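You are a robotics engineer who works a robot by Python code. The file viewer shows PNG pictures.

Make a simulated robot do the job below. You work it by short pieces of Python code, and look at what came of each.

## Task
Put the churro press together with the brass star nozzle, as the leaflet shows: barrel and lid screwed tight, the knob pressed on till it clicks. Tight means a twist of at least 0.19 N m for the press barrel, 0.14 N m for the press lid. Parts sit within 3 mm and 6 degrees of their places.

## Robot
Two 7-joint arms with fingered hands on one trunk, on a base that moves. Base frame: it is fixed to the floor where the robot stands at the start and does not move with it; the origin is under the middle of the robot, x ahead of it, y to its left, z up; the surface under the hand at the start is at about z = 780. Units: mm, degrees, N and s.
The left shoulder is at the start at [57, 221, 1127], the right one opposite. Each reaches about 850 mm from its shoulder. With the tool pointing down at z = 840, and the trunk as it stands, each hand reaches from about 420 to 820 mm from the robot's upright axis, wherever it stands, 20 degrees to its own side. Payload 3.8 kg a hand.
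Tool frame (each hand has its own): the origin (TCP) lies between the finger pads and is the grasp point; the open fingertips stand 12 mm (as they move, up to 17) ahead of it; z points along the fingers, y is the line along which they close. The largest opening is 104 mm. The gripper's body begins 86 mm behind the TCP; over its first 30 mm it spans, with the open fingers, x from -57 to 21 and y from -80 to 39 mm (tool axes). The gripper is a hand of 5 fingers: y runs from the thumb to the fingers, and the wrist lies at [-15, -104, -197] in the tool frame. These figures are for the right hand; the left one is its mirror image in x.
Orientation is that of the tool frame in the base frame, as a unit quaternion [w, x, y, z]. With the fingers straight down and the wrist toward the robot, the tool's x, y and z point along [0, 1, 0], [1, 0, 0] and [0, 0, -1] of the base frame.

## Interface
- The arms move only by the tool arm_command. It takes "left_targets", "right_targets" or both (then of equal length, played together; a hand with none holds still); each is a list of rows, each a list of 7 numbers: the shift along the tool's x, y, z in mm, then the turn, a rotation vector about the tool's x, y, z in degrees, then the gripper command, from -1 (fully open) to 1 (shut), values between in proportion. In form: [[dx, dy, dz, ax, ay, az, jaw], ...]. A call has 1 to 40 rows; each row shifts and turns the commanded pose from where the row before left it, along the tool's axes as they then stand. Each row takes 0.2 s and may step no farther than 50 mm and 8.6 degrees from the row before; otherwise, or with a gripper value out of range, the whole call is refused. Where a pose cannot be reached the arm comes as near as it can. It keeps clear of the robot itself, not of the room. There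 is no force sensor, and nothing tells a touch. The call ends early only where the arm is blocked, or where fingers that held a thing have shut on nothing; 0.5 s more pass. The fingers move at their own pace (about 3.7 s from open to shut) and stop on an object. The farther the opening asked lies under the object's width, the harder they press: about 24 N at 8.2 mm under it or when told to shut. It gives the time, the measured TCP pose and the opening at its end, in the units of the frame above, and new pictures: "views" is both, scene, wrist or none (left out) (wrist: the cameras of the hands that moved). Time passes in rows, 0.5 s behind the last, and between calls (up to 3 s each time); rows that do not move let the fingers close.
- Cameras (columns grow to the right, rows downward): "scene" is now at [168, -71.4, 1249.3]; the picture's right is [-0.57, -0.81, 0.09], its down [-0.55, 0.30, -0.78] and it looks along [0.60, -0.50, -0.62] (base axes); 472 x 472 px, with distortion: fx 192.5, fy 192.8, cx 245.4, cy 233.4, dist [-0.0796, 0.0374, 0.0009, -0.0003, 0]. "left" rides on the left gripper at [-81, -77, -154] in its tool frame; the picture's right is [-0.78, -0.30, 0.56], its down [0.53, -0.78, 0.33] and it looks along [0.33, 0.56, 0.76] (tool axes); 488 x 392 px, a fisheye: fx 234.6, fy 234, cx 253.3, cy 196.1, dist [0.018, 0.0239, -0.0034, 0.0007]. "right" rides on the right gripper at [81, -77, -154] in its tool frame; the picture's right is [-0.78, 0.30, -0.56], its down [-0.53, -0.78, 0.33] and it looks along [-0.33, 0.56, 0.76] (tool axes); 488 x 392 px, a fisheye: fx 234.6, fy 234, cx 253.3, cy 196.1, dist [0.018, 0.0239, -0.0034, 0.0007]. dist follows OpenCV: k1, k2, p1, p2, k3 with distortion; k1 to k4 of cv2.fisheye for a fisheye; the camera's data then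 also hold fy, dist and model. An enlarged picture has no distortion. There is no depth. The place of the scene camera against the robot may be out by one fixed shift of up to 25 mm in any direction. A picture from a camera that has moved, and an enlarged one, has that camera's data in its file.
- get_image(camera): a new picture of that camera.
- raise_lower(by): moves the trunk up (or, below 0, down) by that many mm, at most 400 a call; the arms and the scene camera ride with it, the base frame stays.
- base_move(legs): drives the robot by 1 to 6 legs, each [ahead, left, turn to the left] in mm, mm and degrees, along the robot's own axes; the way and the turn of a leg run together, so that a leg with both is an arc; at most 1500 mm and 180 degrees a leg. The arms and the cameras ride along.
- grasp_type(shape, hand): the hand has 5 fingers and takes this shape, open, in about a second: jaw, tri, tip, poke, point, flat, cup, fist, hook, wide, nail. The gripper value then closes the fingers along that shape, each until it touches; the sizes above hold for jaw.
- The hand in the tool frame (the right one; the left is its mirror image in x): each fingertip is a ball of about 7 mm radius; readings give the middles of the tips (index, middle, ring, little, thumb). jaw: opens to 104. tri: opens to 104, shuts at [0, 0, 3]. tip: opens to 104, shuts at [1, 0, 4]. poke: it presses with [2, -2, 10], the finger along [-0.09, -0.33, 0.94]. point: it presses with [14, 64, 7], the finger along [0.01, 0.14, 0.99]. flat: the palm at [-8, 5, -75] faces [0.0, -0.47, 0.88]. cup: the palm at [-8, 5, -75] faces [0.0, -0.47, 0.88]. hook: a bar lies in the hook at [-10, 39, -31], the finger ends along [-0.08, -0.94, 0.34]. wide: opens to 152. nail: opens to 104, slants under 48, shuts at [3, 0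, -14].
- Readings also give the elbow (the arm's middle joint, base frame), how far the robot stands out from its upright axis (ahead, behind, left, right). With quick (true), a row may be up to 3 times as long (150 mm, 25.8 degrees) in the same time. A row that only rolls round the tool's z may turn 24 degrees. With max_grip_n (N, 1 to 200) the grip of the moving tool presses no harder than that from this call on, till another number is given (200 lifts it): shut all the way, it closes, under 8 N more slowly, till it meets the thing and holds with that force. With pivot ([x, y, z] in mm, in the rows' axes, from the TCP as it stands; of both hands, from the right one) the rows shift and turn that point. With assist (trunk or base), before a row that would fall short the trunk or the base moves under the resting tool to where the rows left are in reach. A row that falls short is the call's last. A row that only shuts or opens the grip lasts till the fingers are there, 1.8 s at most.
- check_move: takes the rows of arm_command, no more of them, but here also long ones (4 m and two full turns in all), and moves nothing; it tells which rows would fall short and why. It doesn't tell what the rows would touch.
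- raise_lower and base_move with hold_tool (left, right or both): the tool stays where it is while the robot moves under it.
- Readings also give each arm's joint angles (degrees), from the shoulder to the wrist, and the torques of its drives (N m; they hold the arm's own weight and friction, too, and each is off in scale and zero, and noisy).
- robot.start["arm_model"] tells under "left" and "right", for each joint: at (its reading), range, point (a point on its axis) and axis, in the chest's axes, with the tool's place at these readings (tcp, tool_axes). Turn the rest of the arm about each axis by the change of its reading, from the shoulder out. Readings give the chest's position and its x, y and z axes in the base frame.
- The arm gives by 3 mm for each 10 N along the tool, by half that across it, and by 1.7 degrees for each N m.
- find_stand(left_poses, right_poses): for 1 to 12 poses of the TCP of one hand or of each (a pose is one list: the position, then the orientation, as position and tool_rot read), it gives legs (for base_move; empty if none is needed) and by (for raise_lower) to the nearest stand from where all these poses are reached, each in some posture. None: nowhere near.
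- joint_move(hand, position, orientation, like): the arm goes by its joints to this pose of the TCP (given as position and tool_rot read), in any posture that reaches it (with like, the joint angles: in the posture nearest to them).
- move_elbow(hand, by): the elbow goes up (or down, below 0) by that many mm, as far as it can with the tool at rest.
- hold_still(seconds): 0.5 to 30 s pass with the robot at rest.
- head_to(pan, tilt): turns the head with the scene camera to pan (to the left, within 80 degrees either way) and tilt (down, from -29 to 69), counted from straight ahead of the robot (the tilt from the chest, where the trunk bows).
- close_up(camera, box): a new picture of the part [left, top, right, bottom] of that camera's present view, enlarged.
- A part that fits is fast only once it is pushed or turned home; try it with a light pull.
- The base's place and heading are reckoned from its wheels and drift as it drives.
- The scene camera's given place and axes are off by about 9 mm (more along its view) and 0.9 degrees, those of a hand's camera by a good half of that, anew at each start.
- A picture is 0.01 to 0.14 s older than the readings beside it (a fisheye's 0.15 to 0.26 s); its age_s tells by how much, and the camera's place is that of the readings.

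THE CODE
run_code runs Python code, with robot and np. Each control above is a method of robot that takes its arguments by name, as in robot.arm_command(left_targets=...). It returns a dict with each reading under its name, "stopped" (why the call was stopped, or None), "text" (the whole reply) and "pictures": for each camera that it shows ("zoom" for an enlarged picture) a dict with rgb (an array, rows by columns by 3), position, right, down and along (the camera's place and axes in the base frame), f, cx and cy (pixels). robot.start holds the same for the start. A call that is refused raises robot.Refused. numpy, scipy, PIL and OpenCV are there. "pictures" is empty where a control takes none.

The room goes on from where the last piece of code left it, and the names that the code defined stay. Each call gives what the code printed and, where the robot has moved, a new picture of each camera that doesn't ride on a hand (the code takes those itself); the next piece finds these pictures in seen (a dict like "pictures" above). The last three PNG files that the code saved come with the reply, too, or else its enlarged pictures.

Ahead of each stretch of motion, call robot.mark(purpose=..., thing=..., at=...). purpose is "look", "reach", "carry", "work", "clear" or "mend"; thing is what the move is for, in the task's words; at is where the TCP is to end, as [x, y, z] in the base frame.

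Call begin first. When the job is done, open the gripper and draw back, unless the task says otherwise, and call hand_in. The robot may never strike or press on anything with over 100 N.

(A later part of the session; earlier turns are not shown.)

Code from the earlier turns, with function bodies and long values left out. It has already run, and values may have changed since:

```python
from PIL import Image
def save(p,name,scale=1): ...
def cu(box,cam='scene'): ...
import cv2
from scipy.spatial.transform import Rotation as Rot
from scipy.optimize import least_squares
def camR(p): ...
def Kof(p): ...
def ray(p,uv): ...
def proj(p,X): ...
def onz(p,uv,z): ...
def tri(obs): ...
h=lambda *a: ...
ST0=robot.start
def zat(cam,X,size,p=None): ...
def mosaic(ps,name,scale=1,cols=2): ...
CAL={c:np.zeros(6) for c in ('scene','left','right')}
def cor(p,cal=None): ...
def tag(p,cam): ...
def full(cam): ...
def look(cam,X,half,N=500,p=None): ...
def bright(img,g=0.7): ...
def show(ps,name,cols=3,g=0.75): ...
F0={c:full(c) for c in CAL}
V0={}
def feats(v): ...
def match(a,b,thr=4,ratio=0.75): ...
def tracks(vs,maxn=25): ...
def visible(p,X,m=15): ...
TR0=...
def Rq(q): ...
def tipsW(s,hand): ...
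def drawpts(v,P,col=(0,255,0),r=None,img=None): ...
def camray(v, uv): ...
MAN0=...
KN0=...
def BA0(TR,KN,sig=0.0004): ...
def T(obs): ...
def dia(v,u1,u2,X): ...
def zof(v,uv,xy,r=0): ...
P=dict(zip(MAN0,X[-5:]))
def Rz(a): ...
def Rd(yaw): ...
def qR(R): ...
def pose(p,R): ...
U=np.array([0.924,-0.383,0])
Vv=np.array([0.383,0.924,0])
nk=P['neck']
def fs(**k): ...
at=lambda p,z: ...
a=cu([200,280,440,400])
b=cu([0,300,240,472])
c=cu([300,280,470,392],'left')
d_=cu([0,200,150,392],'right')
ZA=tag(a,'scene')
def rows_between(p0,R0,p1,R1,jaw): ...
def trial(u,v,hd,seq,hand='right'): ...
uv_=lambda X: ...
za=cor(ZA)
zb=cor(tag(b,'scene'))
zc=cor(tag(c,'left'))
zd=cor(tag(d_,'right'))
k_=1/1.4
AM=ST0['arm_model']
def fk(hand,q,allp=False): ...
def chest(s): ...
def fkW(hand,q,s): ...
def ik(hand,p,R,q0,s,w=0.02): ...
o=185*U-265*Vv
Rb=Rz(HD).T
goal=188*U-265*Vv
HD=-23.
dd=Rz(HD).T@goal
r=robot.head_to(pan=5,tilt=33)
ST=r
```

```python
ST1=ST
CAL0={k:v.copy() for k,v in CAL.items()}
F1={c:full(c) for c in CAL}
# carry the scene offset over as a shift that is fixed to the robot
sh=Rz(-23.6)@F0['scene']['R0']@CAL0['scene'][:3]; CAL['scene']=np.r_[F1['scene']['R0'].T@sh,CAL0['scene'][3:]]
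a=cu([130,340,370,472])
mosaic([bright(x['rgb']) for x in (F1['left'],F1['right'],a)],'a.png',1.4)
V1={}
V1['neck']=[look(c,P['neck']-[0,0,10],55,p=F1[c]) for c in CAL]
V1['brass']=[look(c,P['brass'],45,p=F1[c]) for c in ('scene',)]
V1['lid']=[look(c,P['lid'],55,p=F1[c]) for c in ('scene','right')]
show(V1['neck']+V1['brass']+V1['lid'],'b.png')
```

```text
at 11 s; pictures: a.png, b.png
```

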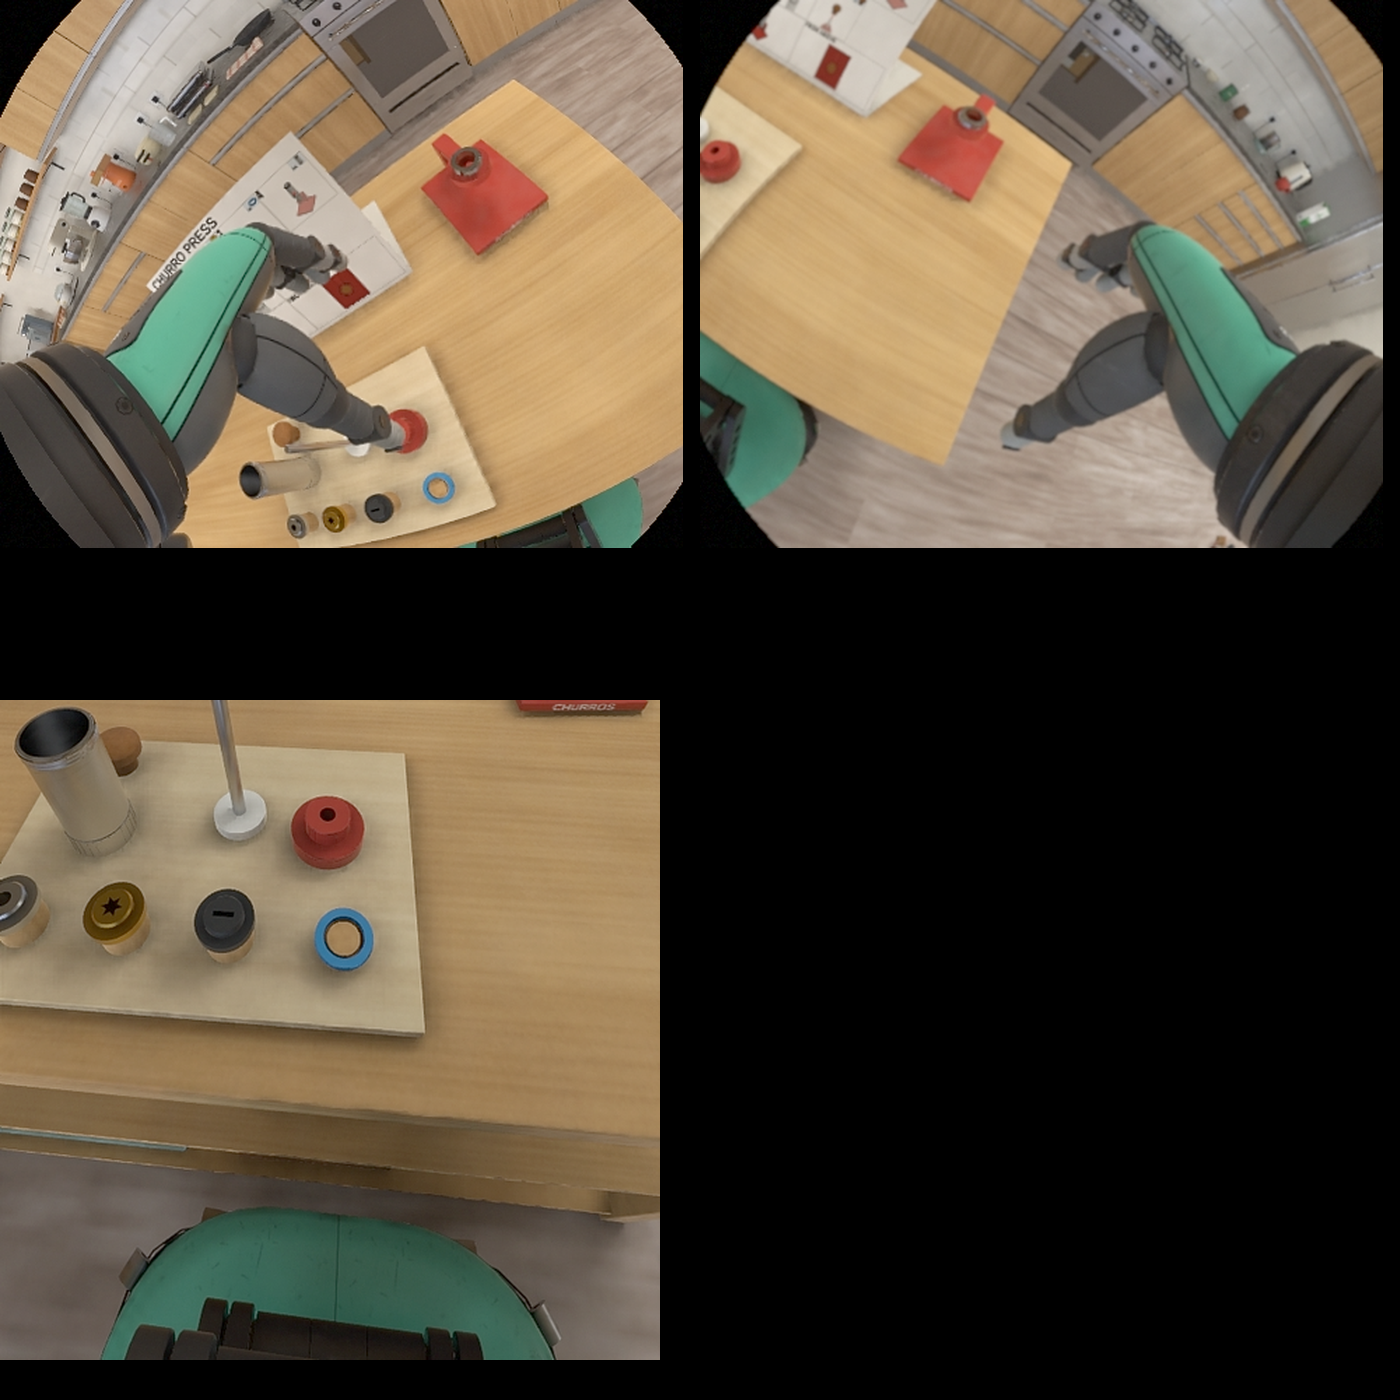

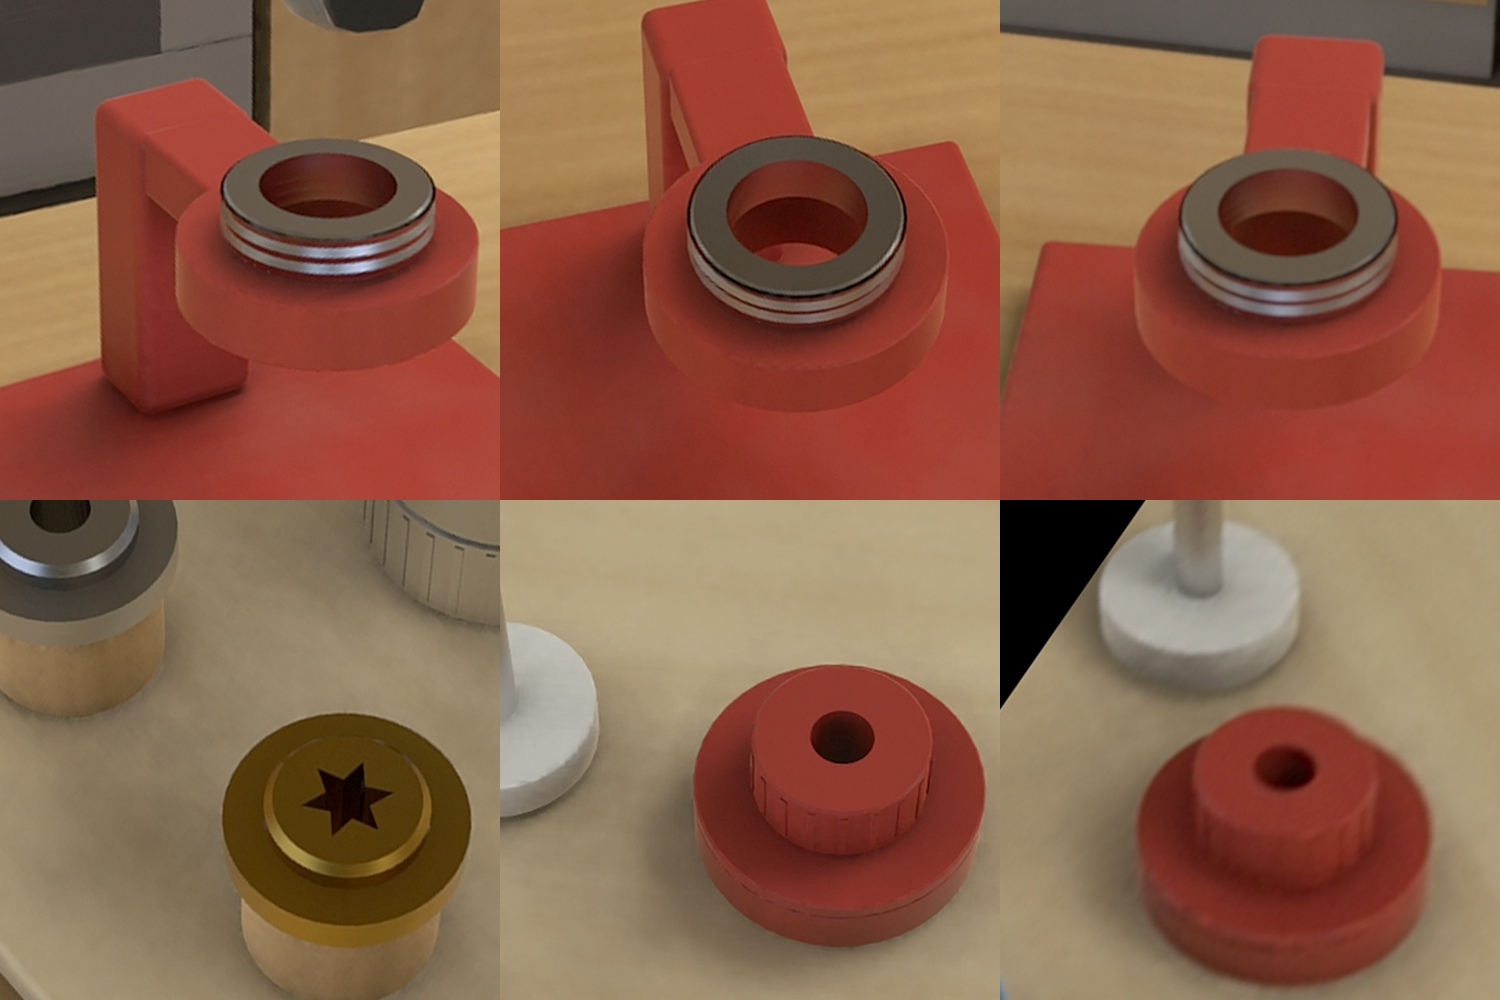

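```python
off=np.array([-18,-12,0.])
for n_,z,hf in [('brass',835,45),('barrel',925,50),('rod',955,35),('ring',810,40),('knob',815,45),('steel',835,45)]:
    V1[n_]=[look(c,np.array(at(P[n_],z))+off,hf,p=F1[c]) for c in ('scene','left')]
show(V1['brass']+V1['barrel']+V1['rod'],'a.png'); show(V1['ring']+V1['knob']+V1['steel'],'b.png')
tl,tr=tipsW(ST1,'left'),tipsW(ST1,'right')
TV1=[look('scene',tl[4],30,p=F1['scene']),look('scene',tl[1],45,p=F1['scene'])]
show([drawpts(v,tl,r=7) for v in TV1],'c.png',2)
TR1=[]
s=cor(F1['scene'])
for X_ in [(700,-520,850),(720,-580,1000),(790,-480,920),(815,-410,900)]+[s['position']+ray(s,uv)*D for uv,D in [((262,105),2200),((300,128),2200),((235,108),2200),((410,112),2700)]]:
    X_=np.array(X_,float); D=np.linalg.norm(X_-s['position'])
    vs=[look(c,X_,D*0.09,p=F1[c]) for c in CAL if visible(F1[c],X_)]
    t=tracks(vs) if len(vs)>1 else []
    TR1+=t; print(X_,[v['cam'] for v in vs],len(t),sum(len(x)==3 for x in t))
```

```text
[ 700. -520.  850.] ['scene', 'left', 'right'] 25 3
[ 720. -580. 1000.] ['scene', 'left'] 25 0
[ 790. -480.  920.] ['scene', 'left'] 16 0
[ 815. -410.  900.] ['scene', 'left'] 12 0
[ 2261.68 -1213.71   915.32] ['scene', 'left'] 16 0
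[ 2048.47 -1541.53   730.85] ['scene', 'right'] 0 0
[2346.59 -965.07  892.02] ['scene', 'left'] 15 0
[ 1757.51 -2577.28   863.27] ['scene', 'right'] 13 0
at 11 s; pictures: a.png, b.png, c.png
```

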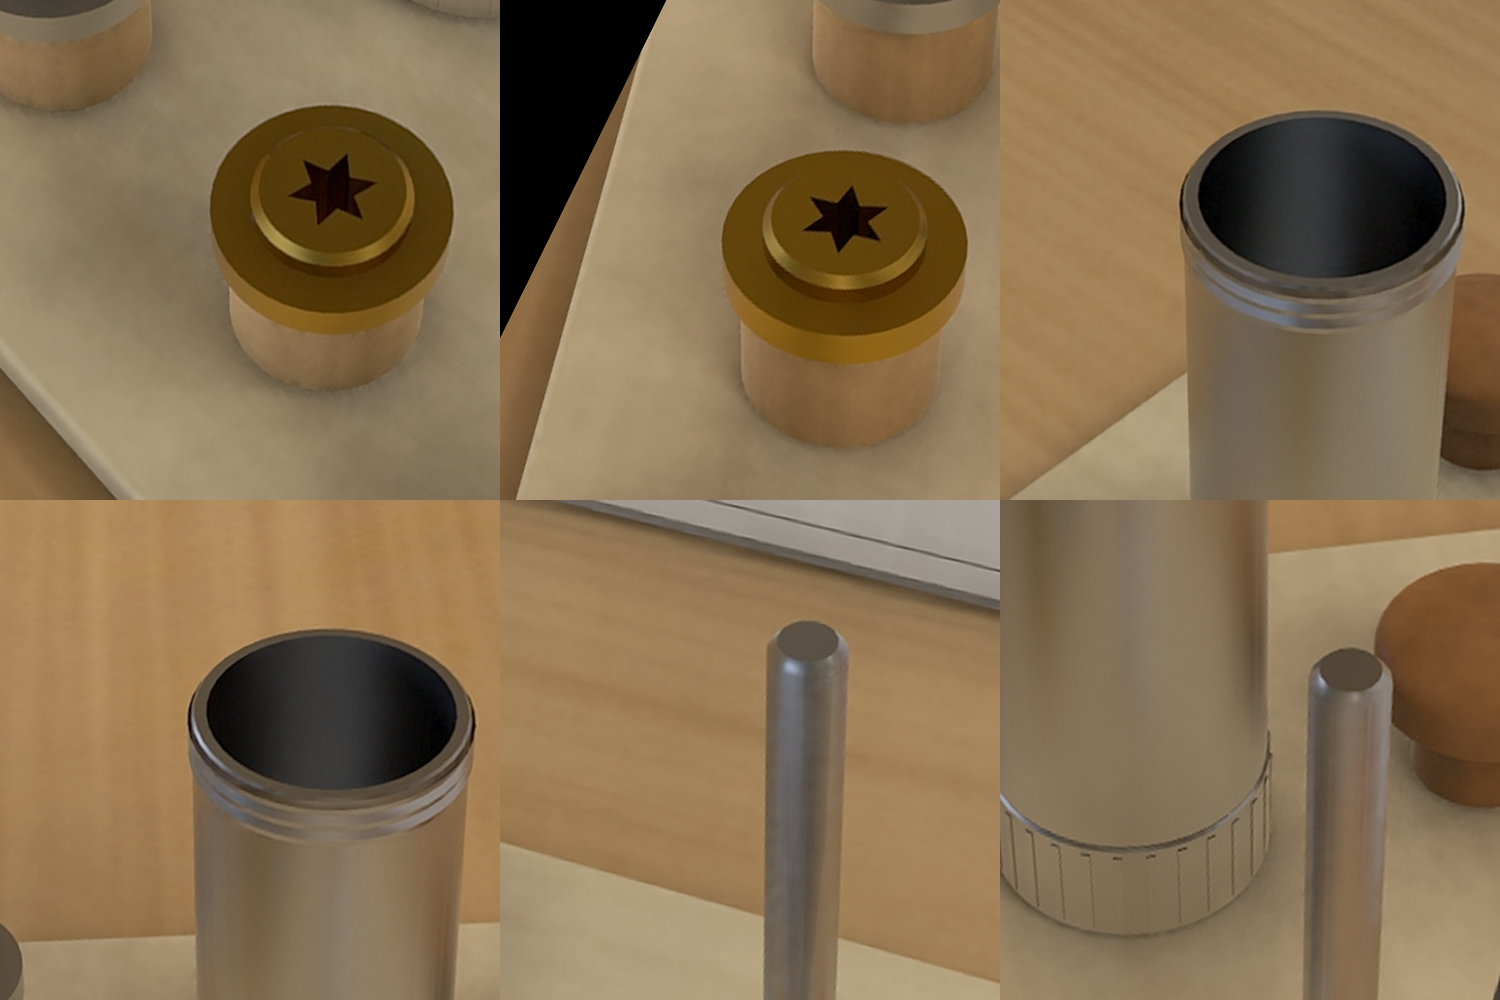

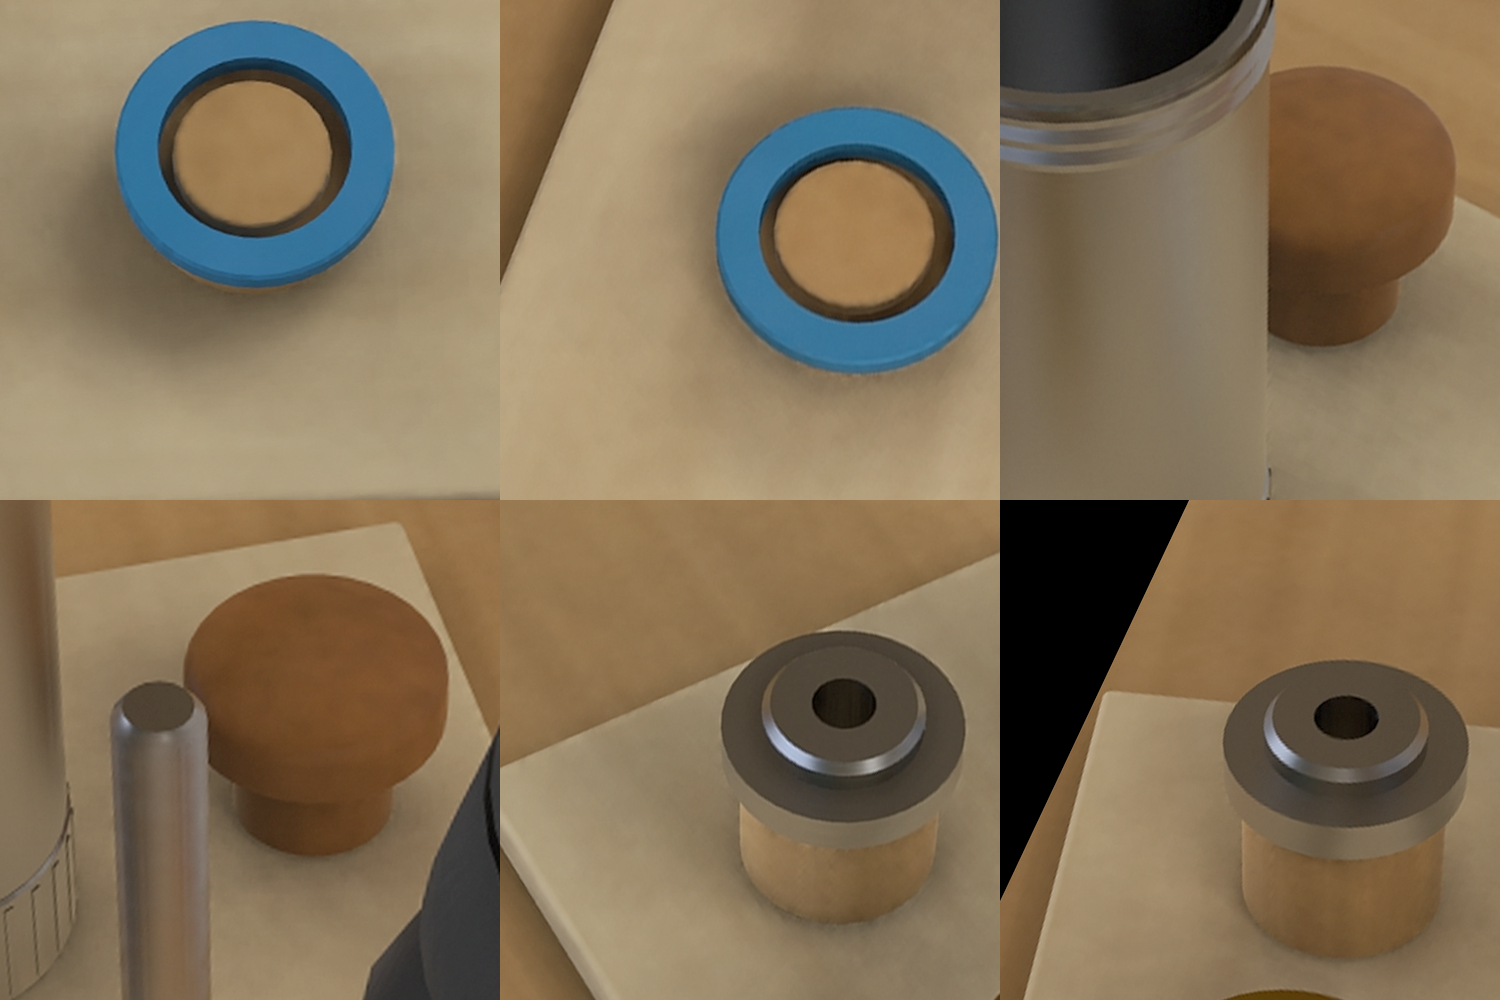

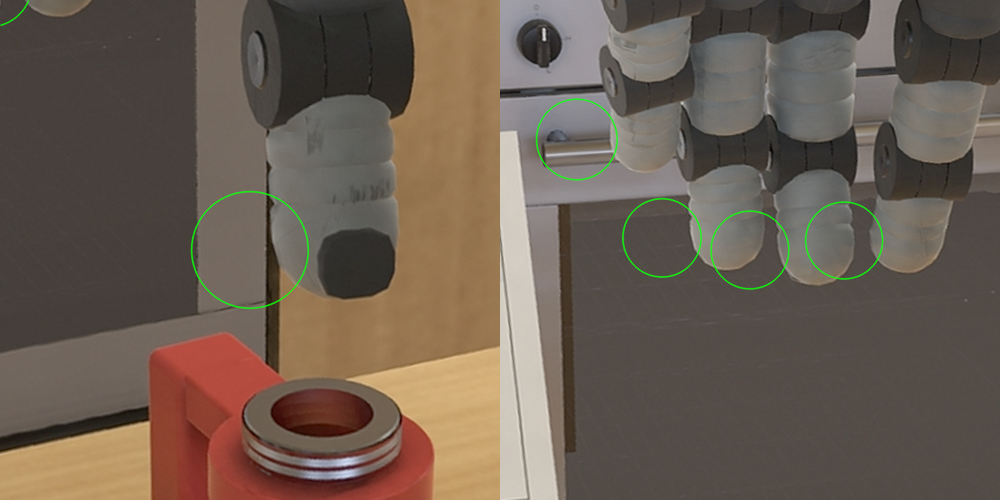

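```python
def vid(v): return (v['cam'],)+tuple(np.round(v['p0'],2))
OLD={vid(F0[c]) for c in F0}
NOISE={}
def cor(p,cal=None):
    cal=cal or CAL; old=vid(p) in OLD
    c=cal['scene0' if (old and p['cam']=='scene') else p['cam']]+NOISE.get(vid(p),0); R0=p['R0']
    R=R0@Rot.from_rotvec(c[3:6]).as_matrix()@p['Rrel']; o=p['p0']+R0@c[:3]
    if old: Z=Rz(STN[2]); R=Z@R; o=Z@o+[STN[0],STN[1],0]
    q=dict(p); q['position']=o; q['right'],q['down'],q['along']=R.T
    return q
CAMS=['scene','left','right']
def BA(TR,KN,W=None,sig=0.0004,ns=(0.5,0.0015)):
    cams=['scene0']+CAMS; ids=sorted({vid(v) for t in TR for v,_ in t}|{vid(k[0]) for k in KN})
    def pack(L):
        return (np.array([cams.index('scene0' if (vid(v) in OLD and v['cam']=='scene') else v['cam']) for v,_ in L]),np.array([ids.index(vid(v)) for v,_ in L]),np.array([vid(v) in OLD for v,_ in L]),np.array([v['R0'] for v,_ in L]),np.array([v['p0'] for v,_ in L]),np.array([camray(v,uv) for v,uv in L]))
    I=np.array([i for i,t in enumerate(TR) for _ in t]); A1=pack([o for t in TR for o in t]); A2=pack([(k[0],k[1]) for k in KN]); XK=np.array([k[2] for k in KN])
    W=np.ones(len(TR)) if W is None else np.array(W,float)
    pr=np.array([[15]*3+[0.012]*3]*2+[[3]*3+[0.006]*3]*2); pn=np.array([ns[0]]*3+[ns[1]]*3)
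    def f(x,ret=False):
        c=x[:24].reshape(4,6)*pr; st=x[24:27]*[20,20,2]; nz=x[27:].reshape(-1,6)*pn; Z=Rz(st[2])
        def rays(A):
            C,J,O,R0s,P0,N=A; cc=c[C]+nz[J]
            d=np.einsum('nij,nj->ni',R0s,Rot.from_rotvec(cc[:,3:]).apply(N)); o=P0+np.einsum('nij,nj->ni',R0s,cc[:,:3])
            d[O]=d[O]@Z.T; o[O]=o[O]@Z.T+[st[0],st[1],0]; return o,np.eye(3)-d[:,:,None]*d[:,None,:]
        o,M=rays(A1); A=np.zeros((len(TR),3,3)); b=np.zeros((len(TR),3))
        np.add.at(A,I,M); np.add.at(b,I,np.einsum('nij,nj->ni',M,o)); X=np.linalg.solve(A,b[...,None])[...,0]
        e=X[I]-o; r=np.einsum('nij,nj->ni',M,e)/np.linalg.norm(e,axis=1)[:,None]/sig
        n=np.linalg.norm(r,axis=1); rr=r*(W[I]*np.sqrt(4*np.log1p(n**2/4)/(n**2+1e-12)))[:,None]
        o2,M2=rays(A2); k=np.einsum('nij,nj->ni',M2,XK-o2)
        if ret: return dict(zip(cams,c)),st,dict(zip(ids,nz)),X,n,k
        return np.r_[rr.ravel(),k.ravel()/1.5,x]
    s=least_squares(f,np.zeros(27+6*len(ids))); return f(s.x,True)
V1['lid']=V1['lid'][:2]
MAN1={'brass':[(332.5,188.5),(345,219)],'barrel':[(322.5,197),(332,212)],'rod':[(307.5,140.5),(351,169.5)],'lid':[(342.5,237.5),(284.5,267.5)],'steel':[(344.5,203),(346.5,217)],'ring':[(255,147.5),(357,232.5)],'neck':[(328.5,185),(297.5,213),(288.5,212)]}
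MAN0['ring']=[(220.5,264.5),(242.5,203.5)]; MAN0['neck']=[(524,276)]; V0['neck']=V0['stand']
OBS={n:list(zip(V0[n],MAN0[n]))+list(zip(V1[n],MAN1[n])) for n in MAN1}
KN=KN0+[(TV1[0],(334,235),tl[4]),(TV1[1],(316,247),tl[1]),(TV1[1],(227,233),tl[2]),(TV1[1],(408,236),tl[0])]
TRS=TR0[::2]+TR1
def solve():
    global STN
    cal,STN,nz,X,n,k=BA(TRS+list(OBS.values()),KN,[0.6]*len(TRS)+[1.3]*len(OBS))
    CAL.update(cal); NOISE.clear(); NOISE.update(nz)
    for c in cal: print(c,cal[c][:3],np.degrees(cal[c][3:]))
    print('station',STN,'res',np.percentile(n,[50,90]),'named max',n[-sum(map(len,OBS.values())):].max(),'tips',np.abs(k).max())
    print('noise',np.abs(np.array(list(nz.values()))[:,:3]).max(),np.degrees(np.abs(np.array(list(nz.values()))[:,3:]).max()))
    for nme,x in zip(OBS,X[-len(OBS):]): P[nme]=x; print(nme,x)
solve()
B=P['neck']; v=V1['neck'][1]
print('neck od',dia(v,187,408,B),'id',dia(v,227,368,B),'ring d',dia(v,144,449,B-[0,0,10]),'ring top',zof(v,(296,362),B,34),zof(V1['neck'][0],(326,312),B,34),'bot',zof(V1['neck'][0],(326,372),B,34))
P['knob']=T([(V1['knob'][1],(314,307)),(V1['knob'][0],(325,293))])[0]; B=P['knob']; v=V1['knob'][1]
print(B,dia(v,184,448,B+[0,0,28]),dia(v,236,392,B),zof(v,(314,356),B,13),zof(v,(314,303),B,21),zof(v,(314,74),B,-19))
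O1=np.array([*ST1['robot x, y, heading'][:2],0]); HD=-23.6
rob=lambda X:Rz(HD).T@(np.array(X)-O1)
wor=lambda x:O1+Rz(HD)@np.array(x,float)
for n_ in list(OBS)+['knob']: print(n_,rob(P[n_]))
```

```text
scene0 [-7.69 17.39 23.48] [ 0.09  0.24 -0.28]
scene [-10.49  16.18  25.47] [ 0.14  0.23 -0.27]
left [-0.44 -2.05 -4.02] [0.15 0.1  0.12]
right [ 2.04 -1.72 -4.41] [0.08 0.11 0.21]
station [ 5.1  -0.41 -0.4 ] res [0.3  1.03] named max 1.2235320829195442 tips 2.451311735800033
noise 0.3951744380492422 0.062504034065371
brass [ 473.67 -250.28  833.45]
barrel [ 578.29 -236.67  924.9 ]
rod [ 546.87 -362.13  958.48]
lid [ 501.71 -434.48  825.49]
steel [ 507.18 -171.41  833.64]
ring [ 405.29 -413.43  805.8 ]
neck [ 647.33 -810.    886.65]
neck od 48.38238463445393 id 30.86839924641631 ring d 67.7712476861089 ring top 876.8647080227039 873.7611724734583 bot 858.547605707957
[ 652.94 -259.48  789.16] 48.1632545548086 29.354297720983975 789.0592516935648 811.5446133541958 830.5826612877686
brass [352.68 193.82 833.45]
barrel [443.09 248.18 924.9 ]
rod [464.53 120.64 958.48]
lid [452.11  36.25 825.49]
steel [351.81 279.51 833.64]
ring [355.33  16.94 805.8 ]
neck [ 735.88 -249.56  886.65]
knob [520.63 257.16 789.16]
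at 11 s; pictures: none, as the robot has not moved
```

```python
from scipy.spatial.transform import Slerp
CMD={}; JAW={'left':-1.,'right':-1.}; LOG=[]
def meas(s,hand): return np.array(s[hand+'_position'],float),Rq(s[hand+'_tool_rot'])
for hd_ in JAW: CMD[hd_]=meas(ST,hd_)
def Rx(a): return Rot.from_euler('x',a,degrees=True).as_matrix()
def Ry(a): return Rot.from_euler('y',a,degrees=True).as_matrix()
def jw(gap): return float(np.clip(1-gap/52.,-1,1))
def path(hand,wps,v=40,w=7.5,blend=0.7,n=None):
    """wps: (p,R,jaw) ; smooth list of poses"""
    W=[(CMD[hand][0],CMD[hand][1],JAW[hand])]
    for p,R,j in wps: W.append((W[-1][0] if p is None else np.array(p,float),W[-1][1] if R is None else R,W[-1][2] if j is None else j))
    L=[max(np.linalg.norm(b[0]-a[0])/v,np.degrees(Rot.from_matrix(a[1].T@b[1]).magnitude())/w,1e-3) for a,b in zip(W,W[1:])]
    S=np.r_[0,np.cumsum(L)]; tot=S[-1]; n=n or int(np.ceil(tot+(1.5 if tot>2.5 else 0)))
    sp=np.ones(n)
    if n>4: sp[0]=sp[-1]=0.45; sp[1]=sp[-2]=0.85
    ss=np.cumsum(sp)/sp.sum()*tot; sl=Slerp(S,Rot.from_matrix([x[1] for x in W])); Ps=np.array([x[0] for x in W]); out=[]
    for s_ in ss:
        s_=min(s_,tot); b=min(blend,s_,tot-s_); t=np.linspace(s_-b,s_+b,9)
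        out.append((np.array([np.interp(t,S,Ps[:,k]).mean() for k in range(3)]),sl(s_).as_matrix(),float(np.interp(s_,S,[x[2] for x in W]))))
    return out
def torows(hand,ps):
    p,R=CMD[hand]; rows=[]
    for p1,R1,j in ps: rows.append(rows_between(p,R,p1,R1,j)); p,R=np.array(p1,float),R1
    return rows
def chk(**k): return robot.check_move(**{h_+'_targets':torows(h_,ps) for h_,ps in k.items()})['text'].split('\n')[0]
def rep(hand='right'):
    p,R=meas(ST,hand)
    print(hand,'t',ST['time_s'],'stop',ST['stopped'],'pos',p,'err',p-CMD[hand][0],Rot.from_matrix(R@CMD[hand][1].T).as_rotvec(degrees=True),'gap',ST[hand+'_finger_gap'])
    print('  tips',ST[hand+'_fingertips']); print('  q',ST[hand+'_joint angles'],'tau',ST[hand+'_joint torques'],'chest',ST['chest position'])
def run(right=None,left=None,quiet=False,**kw):
    global ST
    k={h_:ps for h_,ps in (('right',right),('left',left)) if ps}
    ST=robot.arm_command(**{h_+'_targets':torows(h_,ps) for h_,ps in k.items()},**kw)
    for h_,ps in k.items():
        CMD[h_]=(np.array(ps[-1][0],float),ps[-1][1]); JAW[h_]=ps[-1][2]
        if not quiet: rep(h_)
    extra=ST['text'].split('head pan')[1].split('\n')[1:]
    if extra: print('NOTE',extra)
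    if ST['stopped']:
        for h_ in k: CMD[h_]=meas(ST,h_)
    LOG.append((dict(CMD),{a:b for a,b in ST.items() if a!='pictures'}))
    return ST
Lp,LR=wor((380,460,1000)),Rd(HD-45)@Rx(-35)
print(LR[:,2])
pl=path('left',[(wor((470,200,1080)),Rd(HD-15)@Rx(-20),None),(Lp,LR,None)],v=45)
print(len(pl),chk(left=pl))
q=np.array(ST['left_joint angles'])
for p_,R_,_ in pl: q,e=ik('left',p_,R_,q,ST)
print(q,e,[rob(x).round() for x in fkW('left',q,ST)[2][[3,5]]])
def campose(hand,p,R):
    p0,R0=meas(ST0,hand); f=dict(F0[hand]); f['position']=p+R@R0.T@(F0[hand]['p0']-p0); f['right'],f['down'],f['along']=(R@R0.T@F0[hand]['R0']).T; return f
c_=campose('left',Lp,LR); print(rob(c_['position']))
for n_ in ('brass','ring','lid','barrel','knob','rod','neck'): print(n_,proj(c_,P[n_]))
print(proj(c_,at(P['neck'],1080)))
for hd_ in JAW:
    for s_,F in ((ST0,F0),(ST1,F1)):
        p,R=meas(s_,hd_); print(hd_,R.T@(F[hd_]['p0']-p),Rot.from_matrix(R.T@F[hd_]['R0']).as_rotvec(degrees=True))
```

```text
[ 0.21 -0.53 -0.82]
15 every row is in reach
[109.81 118.32 -99.72 101.83 154.44 -62.69 -79.73] 0.002158230389289378 [array([ -57.,  493., 1101.]), array([ 250.,  611., 1102.])]
[ 217.08  511.91 1083.12]
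brass [425.02 175.94]
ring [439.22 133.85]
lid [396.86 139.75]
barrel [346.41 160.7 ]
knob [345.17 221.79]
rod [353.13 109.47]
neck [339.28 102.58]
[309.82  60.55]
left [ -78.5   -76.76 -155.22] [ -38.63  -38.33 -143.86]
left [ -80.9  -78.2 -154.8] [ -38.63  -38.37 -143.67]
right [  81.63  -77.86 -155.6 ] [-38.68  38.25 143.82]
right [  82.34  -76.93 -154.5 ] [-38.56  38.39 143.77]
at 11 s; pictures: scene
```

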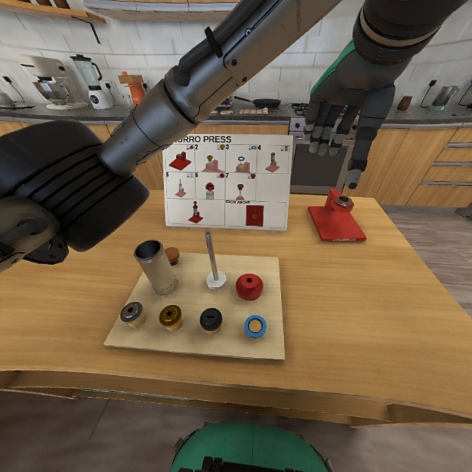

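```python
robot.mark(purpose='reach',thing='brass star nozzle',at=[float(x) for x in at(P['brass'],830)])
ST=robot.grasp_type(shape='tri',hand='right'); rep()
a=cu([200,130,380,335],'right'); save(a,'a.png',1.5)
for y in (-15,0,15,30,60,110):
    pr_=path('right',[(wor((440,-100,1060)),Rd(HD+y*0.5),None),(wor((360,150,1010)),Rd(HD+y),jw(70)),(at(P['brass'],950),None,jw(64))],n=18)
    pl=path('left',[(wor((470,200,1080)),Rd(HD-15)@Rx(-20),None),(Lp,LR,None)],n=18)
    pr_.append((np.array(at(P['brass'],828)),Rd(HD+y),0)); pl.append(pl[-1])
    print(y,chk(left=pl,right=pr_))
    for z in (828,950):
        q,e=ik('right',np.array(at(P['brass'],z)),Rd(HD+y),np.array([70,0,-85,100,30,-80,60.]),ST); print('   ',q.round(),round(e,1),rob(fkW('right',q,ST)[2][3]).round())
```

```text
right t 11.8 stop None pos [ 251.  -812.  1086.7] err [0. 0. 0.] [0. 0. 0.] gap 102.0
  tips [[9.0, 57.2, 3.0], [-8.6, 59.0, 4.0], [-25.7, -8.5, -50.0], [-37.6, -8.9, -56.6], [-0.1, -59.4, 2.5]]
  q [59.3, 126.7, -33.6, 125.9, 112.8, -57.2, 14.0] tau [2.49, 6.44, 7.44, -3.34, -0.23, 0.69, -0.11] chest [84.9, -291.5, 1132.8]
-15 right hand would fall short: row 11, 12, 13, 14, 15, 16, 17, 18, 19 (row 11: joint 2 at its end (1 is at the shoulder); short by 19.0 mm and 0.0 degrees; another posture of the arm reaches the last pose; with assist the robot looks for a place from which the rows are in reach)
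    [  66.  -15.  -87.   90.   21. -114.  104.] 0.0 [ 283. -118.  979.]
    [  97.  -16.  -85.   93.   55. -114.  115.] 0.0 [ 324. -113. 1117.]
0 right hand would fall short: row 12, 13, 14, 15, 16, 17, 18, 19 (row 12: joint 2 at its end (1 is at the shoulder); short by 40.0 mm and 0.0 degrees; another posture of the arm reaches the last pose; with assist the robot looks for a place from which the rows are in reach)
    [  65.  -10.  -85.   97.   18. -107.   91.] 0.0 [ 285. -143.  967.]
    [  85.  -12.  -79.  100.   40. -114.   95.] 0.0 [ 323. -130. 1063.]
15 right hand would fall short: row 12, 13, 14, 15, 16, 17, 18, 19 (row 12: joint 2 at its end (1 is at the shoulder); short by 20.0 mm and 1.0 degrees; another posture of the arm reaches the last pose; with assist the robot looks for a place from which the rows are in reach)
    [ 67.  -4. -86. 102.  21. -98.  80.] 0.0 [ 296. -170.  972.]
    [  77.   -9.  -74.  105.   32. -110.   77.] 0.0 [ 317. -147. 1025.]
30 right hand would fall short: row 13, 14, 15, 16, 17, 18, 19 (row 13: joint 2 at its end (1 is at the shoulder); short by 38.0 mm and 2.0 degrees; another posture of the arm reaches the last pose; with assist the robot looks for a place from which the rows are in reach)
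    [ 69.   1. -86. 105.  26. -87.  68.] 0.0 [ 304. -196.  978.]
    [  78.   -4.  -74.  108.   38. -100.   65.] 0.0 [ 324. -174. 1029.]
60 right hand would fall short: row 14, 15, 16, 17, 18, 19 (row 14: joint 2 at its end (1 is at the shoulder); short by 41.0 mm and 4.0 degrees; another posture of the arm reaches the last pose; with assist the robot looks for a place from which the rows are in reach)
    [ 72.   8. -85. 106.  42. -68.  37.] 0.0 [ 313. -232.  993.]
    [ 79.   4. -71. 108.  52. -82.  35.] 0.0 [ 329. -212. 1031.]
110 right hand would fall short: row 13, 14, 15, 16, 17, 18, 19 (row 13: joint 2 at its end (1 is at the shoulder); short by 5.0 mm and 1.0 degrees; another posture of the arm reaches the last pose; with assist the robot looks for a place from which the rows are in reach)
    [ 63.   2. -69.  88.  73. -74. -36.] 0.0 [ 294. -204.  962.]
    [ 71.  -3. -59.  91.  77. -87. -28.] 0.0 [ 315. -182. 1003.]
at 12 s; pictures: scene, a.png
```

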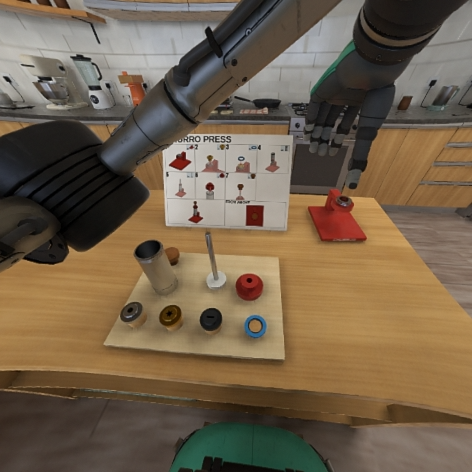

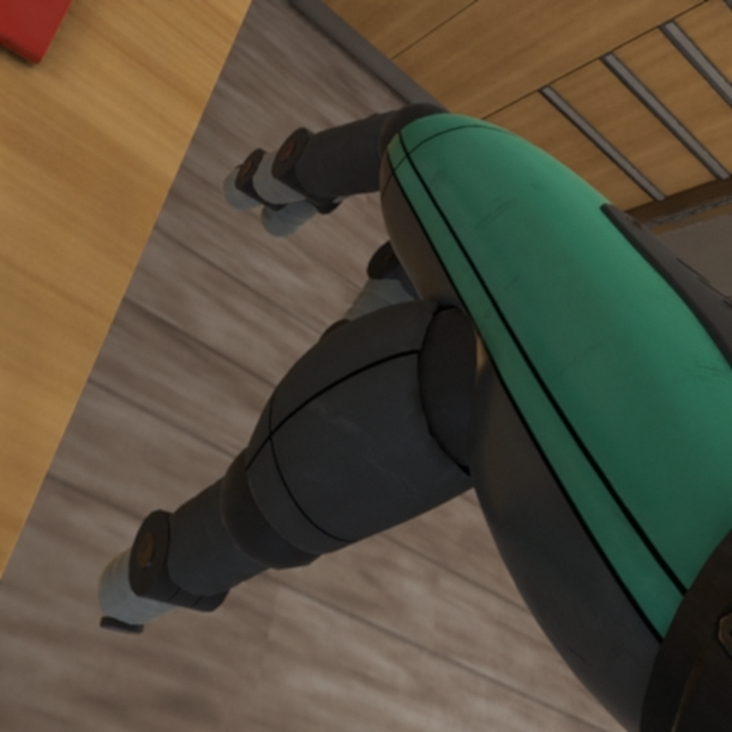

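```python
fl=lambda p:[float(x) for x in p]
robot.mark(purpose='clear',thing='left arm off the parts board',at=fl(Lp))
pl=path('left',[(wor((470,200,1080)),Rd(HD-15)@Rx(-20),None),(Lp,LR,None)],v=45)
run(left=pl)
robot.mark(purpose='reach',thing='brass star nozzle',at=fl(at(P['brass'],830)))
p1,R1=wor((372,110,1035)),Rd(HD+30)
q,e=ik('right',p1,R1,np.array([85,10,-70,115,45,-100,55.]),ST); print(q,e,rob(fkW('right',q,ST)[2][3]))
ST=robot.joint_move(hand='right',position=fl(p1),orientation=qR(R1),like=fl(q)); CMD['right']=(p1,R1); rep()
F2={c:full(c) for c in CAMS}
hv=[look('left',p1+[0,0,40],110,N=700,p=F2['left'])]
Image.fromarray(bright(drawpts(hv[0],tipsW(ST,'right'),r=7))).save('a.png')
mosaic([F2['left'],F2['right']],'b.png',1.4)
```

```text
left t 15.4 stop None pos [606.2 -16.2 999.7] err [ 0.92  1.11 -0.3 ] [-0.3  -0.12  0.25] gap 103.6
  tips [[-6.2, 58.2, 3.2], [11.4, 58.6, 3.7], [27.1, 60.7, 0.8], [42.5, 57.9, -19.1], [-0.4, -58.6, 1.8]]
  q [113.9, 118.8, -102.1, 101.5, 152.3, -63.5, -78.3] tau [2.09, -3.62, 8.63, 0.39, 0.92, 0.21, 0.05] chest [84.9, -291.5, 1132.6]
[  85.64    8.3   -61.48  117.93   52.4  -105.5    61.15] 0.0016002673544014663 [ 339.17 -237.65 1070.55]
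right t 19.3 stop None pos [ 456.6 -334.2 1033.3] err [-1.23  0.63 -1.7 ] [ 0.08  0.09 -0.08] gap 102.0
  tips [[9.0, 57.2, 3.0], [-8.6, 59.0, 4.0], [-26.1, -7.3, -54.4], [-36.5, -9.6, -62.8], [0.1, -59.6, 3.1]]
  q [92.4, 11.6, -66.7, 118.0, 58.1, -99.7, 65.4] tau [12.96, 0.01, 7.95, 0.14, -0.76, 0.27, -0.09] chest [85.0, -291.3, 1135.4]
at 19 s; pictures: scene, a.png, b.png
```

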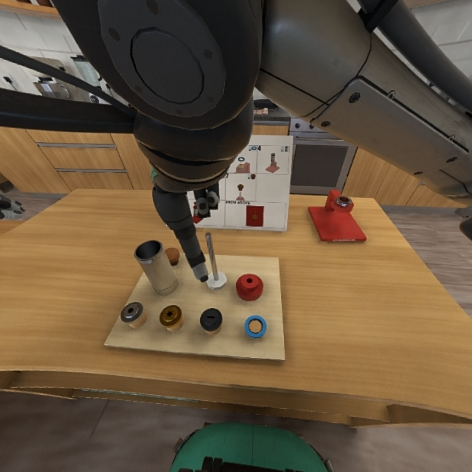

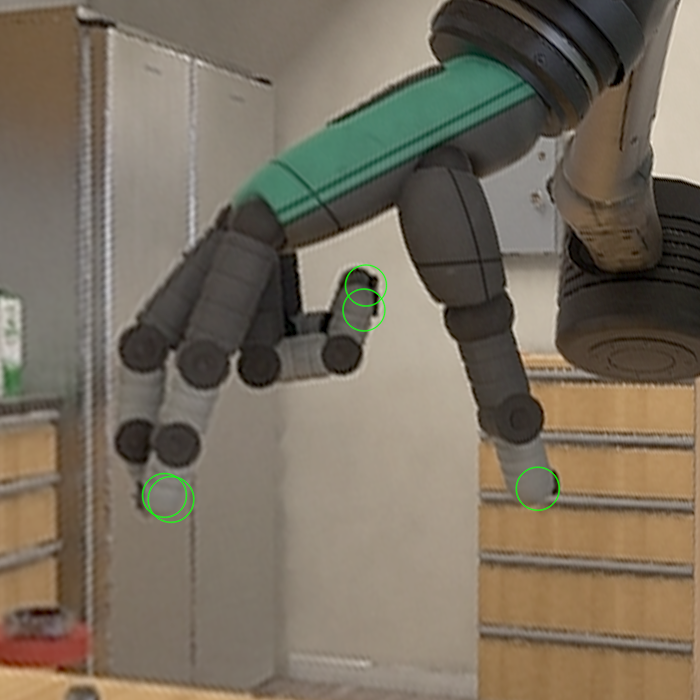

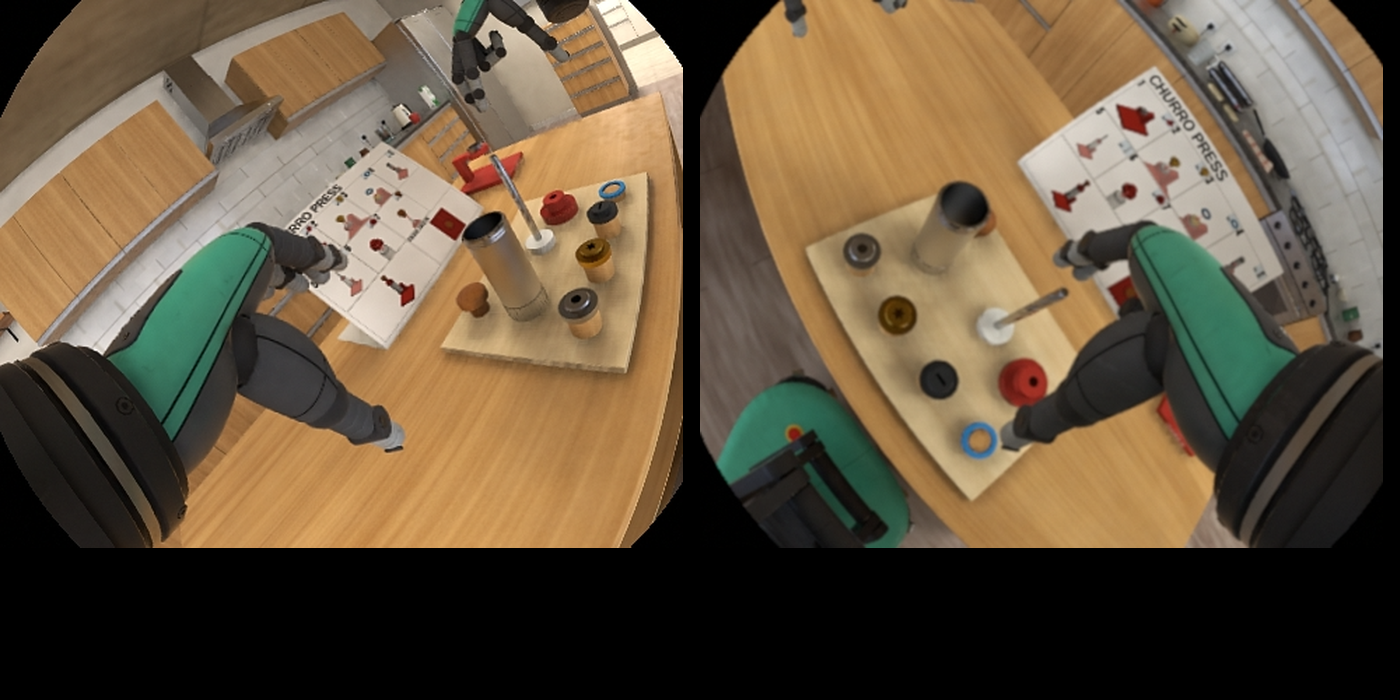

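```python
from scipy.ndimage import map_coordinates, gaussian_filter
from scipy.optimize import minimize
MOD={'brass':[(22.6,-6.2,'all')],'steel':[(22.6,-6.2,'all'),(6,0,'all')],'barrel':[(25.4,0,'all')],'lid':[(7.1,0,'all')],'ring':[(15.75,0,'all')],'rod':[(4.45,0,'all')],'neck':[(15.5,0,'all')]}
def circ(X,r,dz,part,v,n=72,ax=(0,0,1.)):
    ax=np.array(ax,float); ax/=np.linalg.norm(ax); e=cor(v)['position']-X; e=e-ax*(e@ax); e/=np.linalg.norm(e); g=np.cross(ax,e)
    a={'all':np.linspace(0,2*np.pi,n,endpoint=False),'near':np.linspace(-1.4,1.4,n//2),'far':np.linspace(np.pi-1.5,np.pi+1.5,n//2)}[part]
    rad=np.cos(a)[:,None]*e+np.sin(a)[:,None]*g; tan=-np.sin(a)[:,None]*e+np.cos(a)[:,None]*g
    return X+ax*dz+r*rad,tan
def grads(v,s=1.2):
    im=bright(v['rgb'],0.6).astype(float)
    return [gaussian_filter(im[...,k],s,order=(0,1)) for k in range(3)],[gaussian_filter(im[...,k],s,order=(1,0)) for k in range(3)]
def fitc(v,X,mod,rng=5.):
    q=cor(v); X=np.array(X,float); cs=[circ(X,*m,v) for m in mod]; Pp=np.vstack([c[0] for c in cs]); Tt=np.vstack([c[1] for c in cs])
    u=proj(q,Pp); t=proj(q,Pp+0.01*Tt)-u; t/=np.linalg.norm(t,axis=1)[:,None]; nr=np.c_[-t[:,1],t[:,0]]; c0=proj(q,X)
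    px=v['f']/np.linalg.norm(X-q['position'])
    def score(G,sh,sc=1.):
        uu=c0+(u-c0)*sc+sh[:,None,:]; co=[uu[...,1],uu[...,0]]; a=0; b=0
        for gx,gy in zip(*G):
            x=map_coordinates(gx,co,order=1); y=map_coordinates(gy,co,order=1); a=a+(x*nr[:,0]+y*nr[:,1])**2; b=b+(x*t[:,0]+y*t[:,1])**2
        return np.sqrt(np.maximum(np.sqrt(a)-np.sqrt(b),0)).mean(1)
    g=np.arange(-rng*px,rng*px,1.5); sh=np.array(np.meshgrid(g,g)).reshape(2,-1).T
    G=grads(v,1.6); s0=sh[np.argmax(score(G,sh))]
    r=minimize(lambda x:-score(G,x[None,:2],1+x[2]/100)[0],np.r_[s0,0],method='Nelder-Mead',options=dict(initial_simplex=np.r_[s0,0]+np.r_[np.zeros((1,3)),np.eye(3)],xatol=0.02))
    c=c0+r.x[:2]; img=bright(v['rgb'],0.8)
    for w_ in c+(u-c0)*(1+r.x[2]/100): cv2.circle(img,(int(w_[0]*16),int(w_[1]*16)),14,(0,255,0),-1,cv2.LINE_AA,4)
    return c,img,np.r_[r.x[:2]/px,r.x[2],-r.fun]
def small(ims,name,cols=4,s=0.6): mosaic(ims,name,s,cols)
def survey(F,items,rng=5.):
    out=[];ims=[]
    for n_,cams in items:
        for c in cams:
            v=look(c,P[n_],max(m[0] for m in MOD[n_])+12,p=F[c]); uv,im,inf=fitc(v,P[n_],MOD[n_],rng); out.append((n_,v,uv)); ims.append(im); print(len(out)-1,n_,c,inf)
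    return out,ims
NEW,ims=survey(F2,[(n_,CAMS) for n_ in ('brass','steel','barrel','lid','ring','rod')]+[('neck',['scene'])])
small(ims,'a.png',6,0.5)
```

```text
0 brass scene [-0.18 -0.23  0.1   5.11]
1 brass left [-0.44 -3.94 -1.42  4.07]
2 brass right [-0.02  2.15  0.09  4.69]
3 steel scene [-0.27 -0.08  0.09  4.37]
4 steel left [ 0.56 -4.25 -1.54  4.55]
5 steel right [-1.73  2.37  0.42  3.51]
6 barrel scene [-0.2  -0.52  0.8   5.07]
7 barrel left [ 1.31 -3.06 -1.04  5.08]
8 barrel right [-1.28  1.53  1.53  3.68]
9 lid scene [-0.14 -0.14  1.02  3.99]
10 lid left [-0.44 -3.12 -0.83  4.04]
11 lid right [ 0.57 -0.1   0.19  3.61]
12 ring scene [-0.09 -0.07  1.3   4.84]
13 ring left [-1.41 -3.59 -0.09  4.33]
14 ring right [ 1.05 -0.82  0.95  4.4 ]
15 rod scene [-0.14 -0.11  0.42  2.76]
16 rod left [ 0.54 -2.05 -2.16  2.82]
17 rod right [0.36 1.11 0.73 3.1 ]
18 neck scene [-0.31 -0.14 -0.2   4.3 ]
at 19 s; pictures: a.png
```

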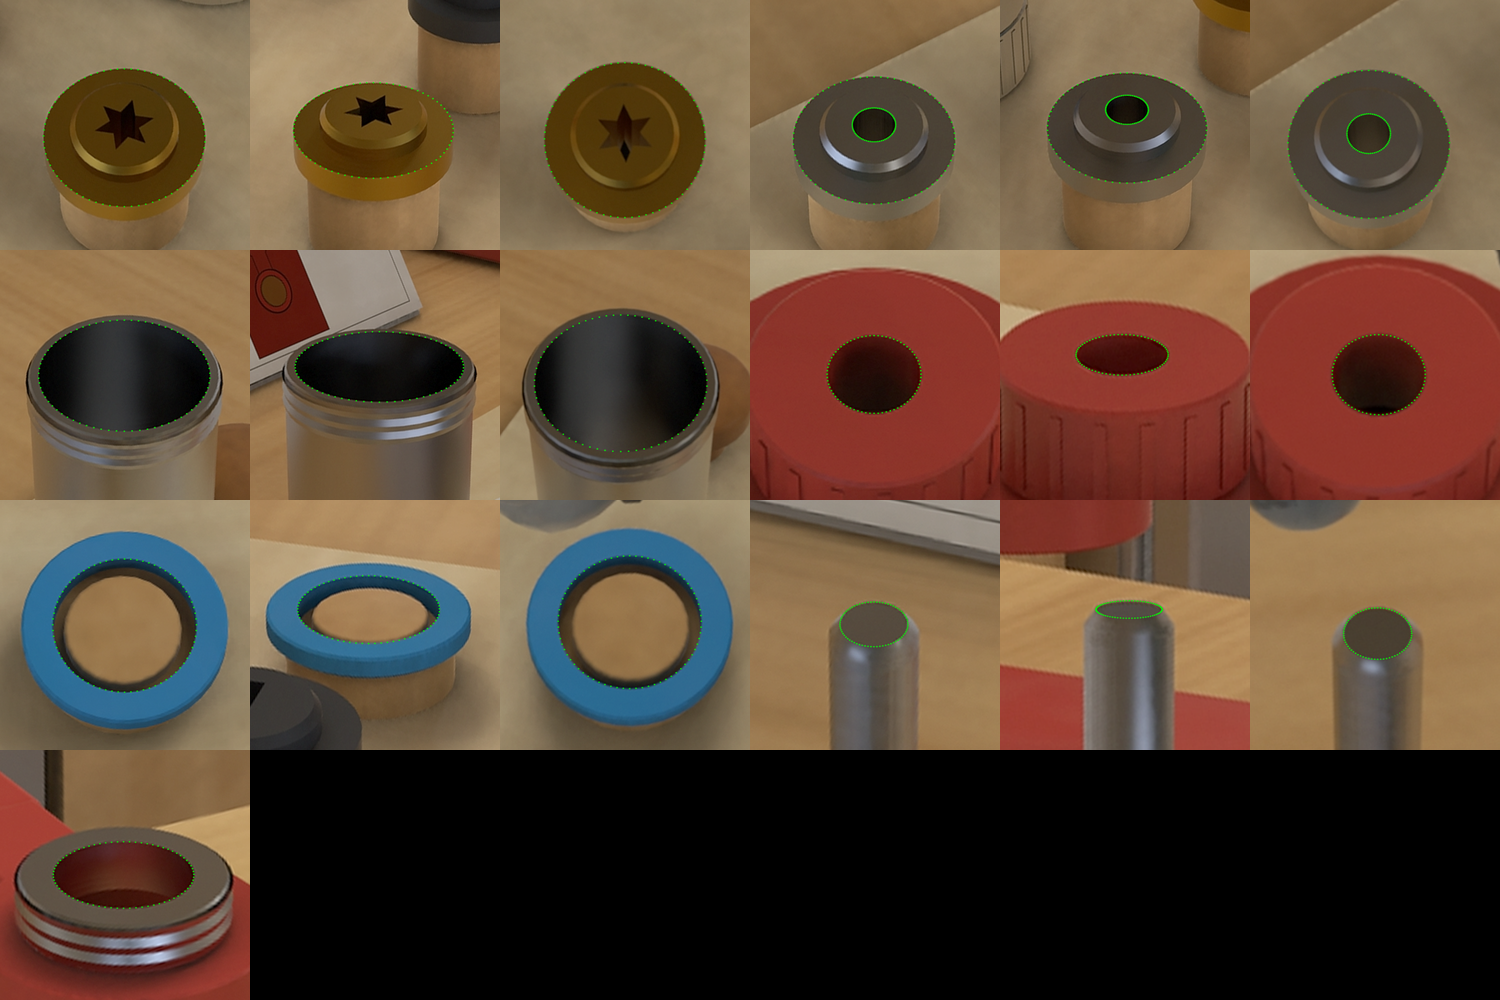

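```python
for n_,v,uv in NEW: OBS[n_].append((v,uv))
tr2=tipsW(ST,'right'); KN+=[(hv[0],(533,484),tr2[4]),(hv[0],(168,491),tr2[0])]
solve()
pr_=path('right',[(wor((352,175,985)),Rd(HD+25),jw(72)),(at(P['brass'],930),Rd(HD+20),jw(62)),(at(P['brass'],865),None,jw(62))],v=25)
print(len(pr_),chk(right=pr_))
```

```text
scene0 [-7.04 17.27 24.04] [ 0.16  0.25 -0.25]
scene [-9.42 16.65 25.23] [ 0.24  0.17 -0.33]
left [-0.06 -1.15 -5.5 ] [0.2  0.07 0.09]
right [ 1.99 -1.59 -4.53] [0.09 0.2  0.33]
station [ 4.07 -2.14 -0.27] res [0.31 1.04] named max 1.8160506480737868 tips 3.2010515734346114
noise 1.106376943670112 0.2229251818886158
brass [ 472.44 -251.36  835.4 ]
barrel [ 576.47 -237.53  926.63]
rod [ 545.31 -362.56  959.89]
lid [ 500.76 -434.84  827.44]
steel [ 505.6  -172.78  835.58]
ring [ 404.62 -413.96  807.94]
neck [ 646.6  -808.96  888.49]
10 every row is in reach
at 19 s; pictures: scene
```

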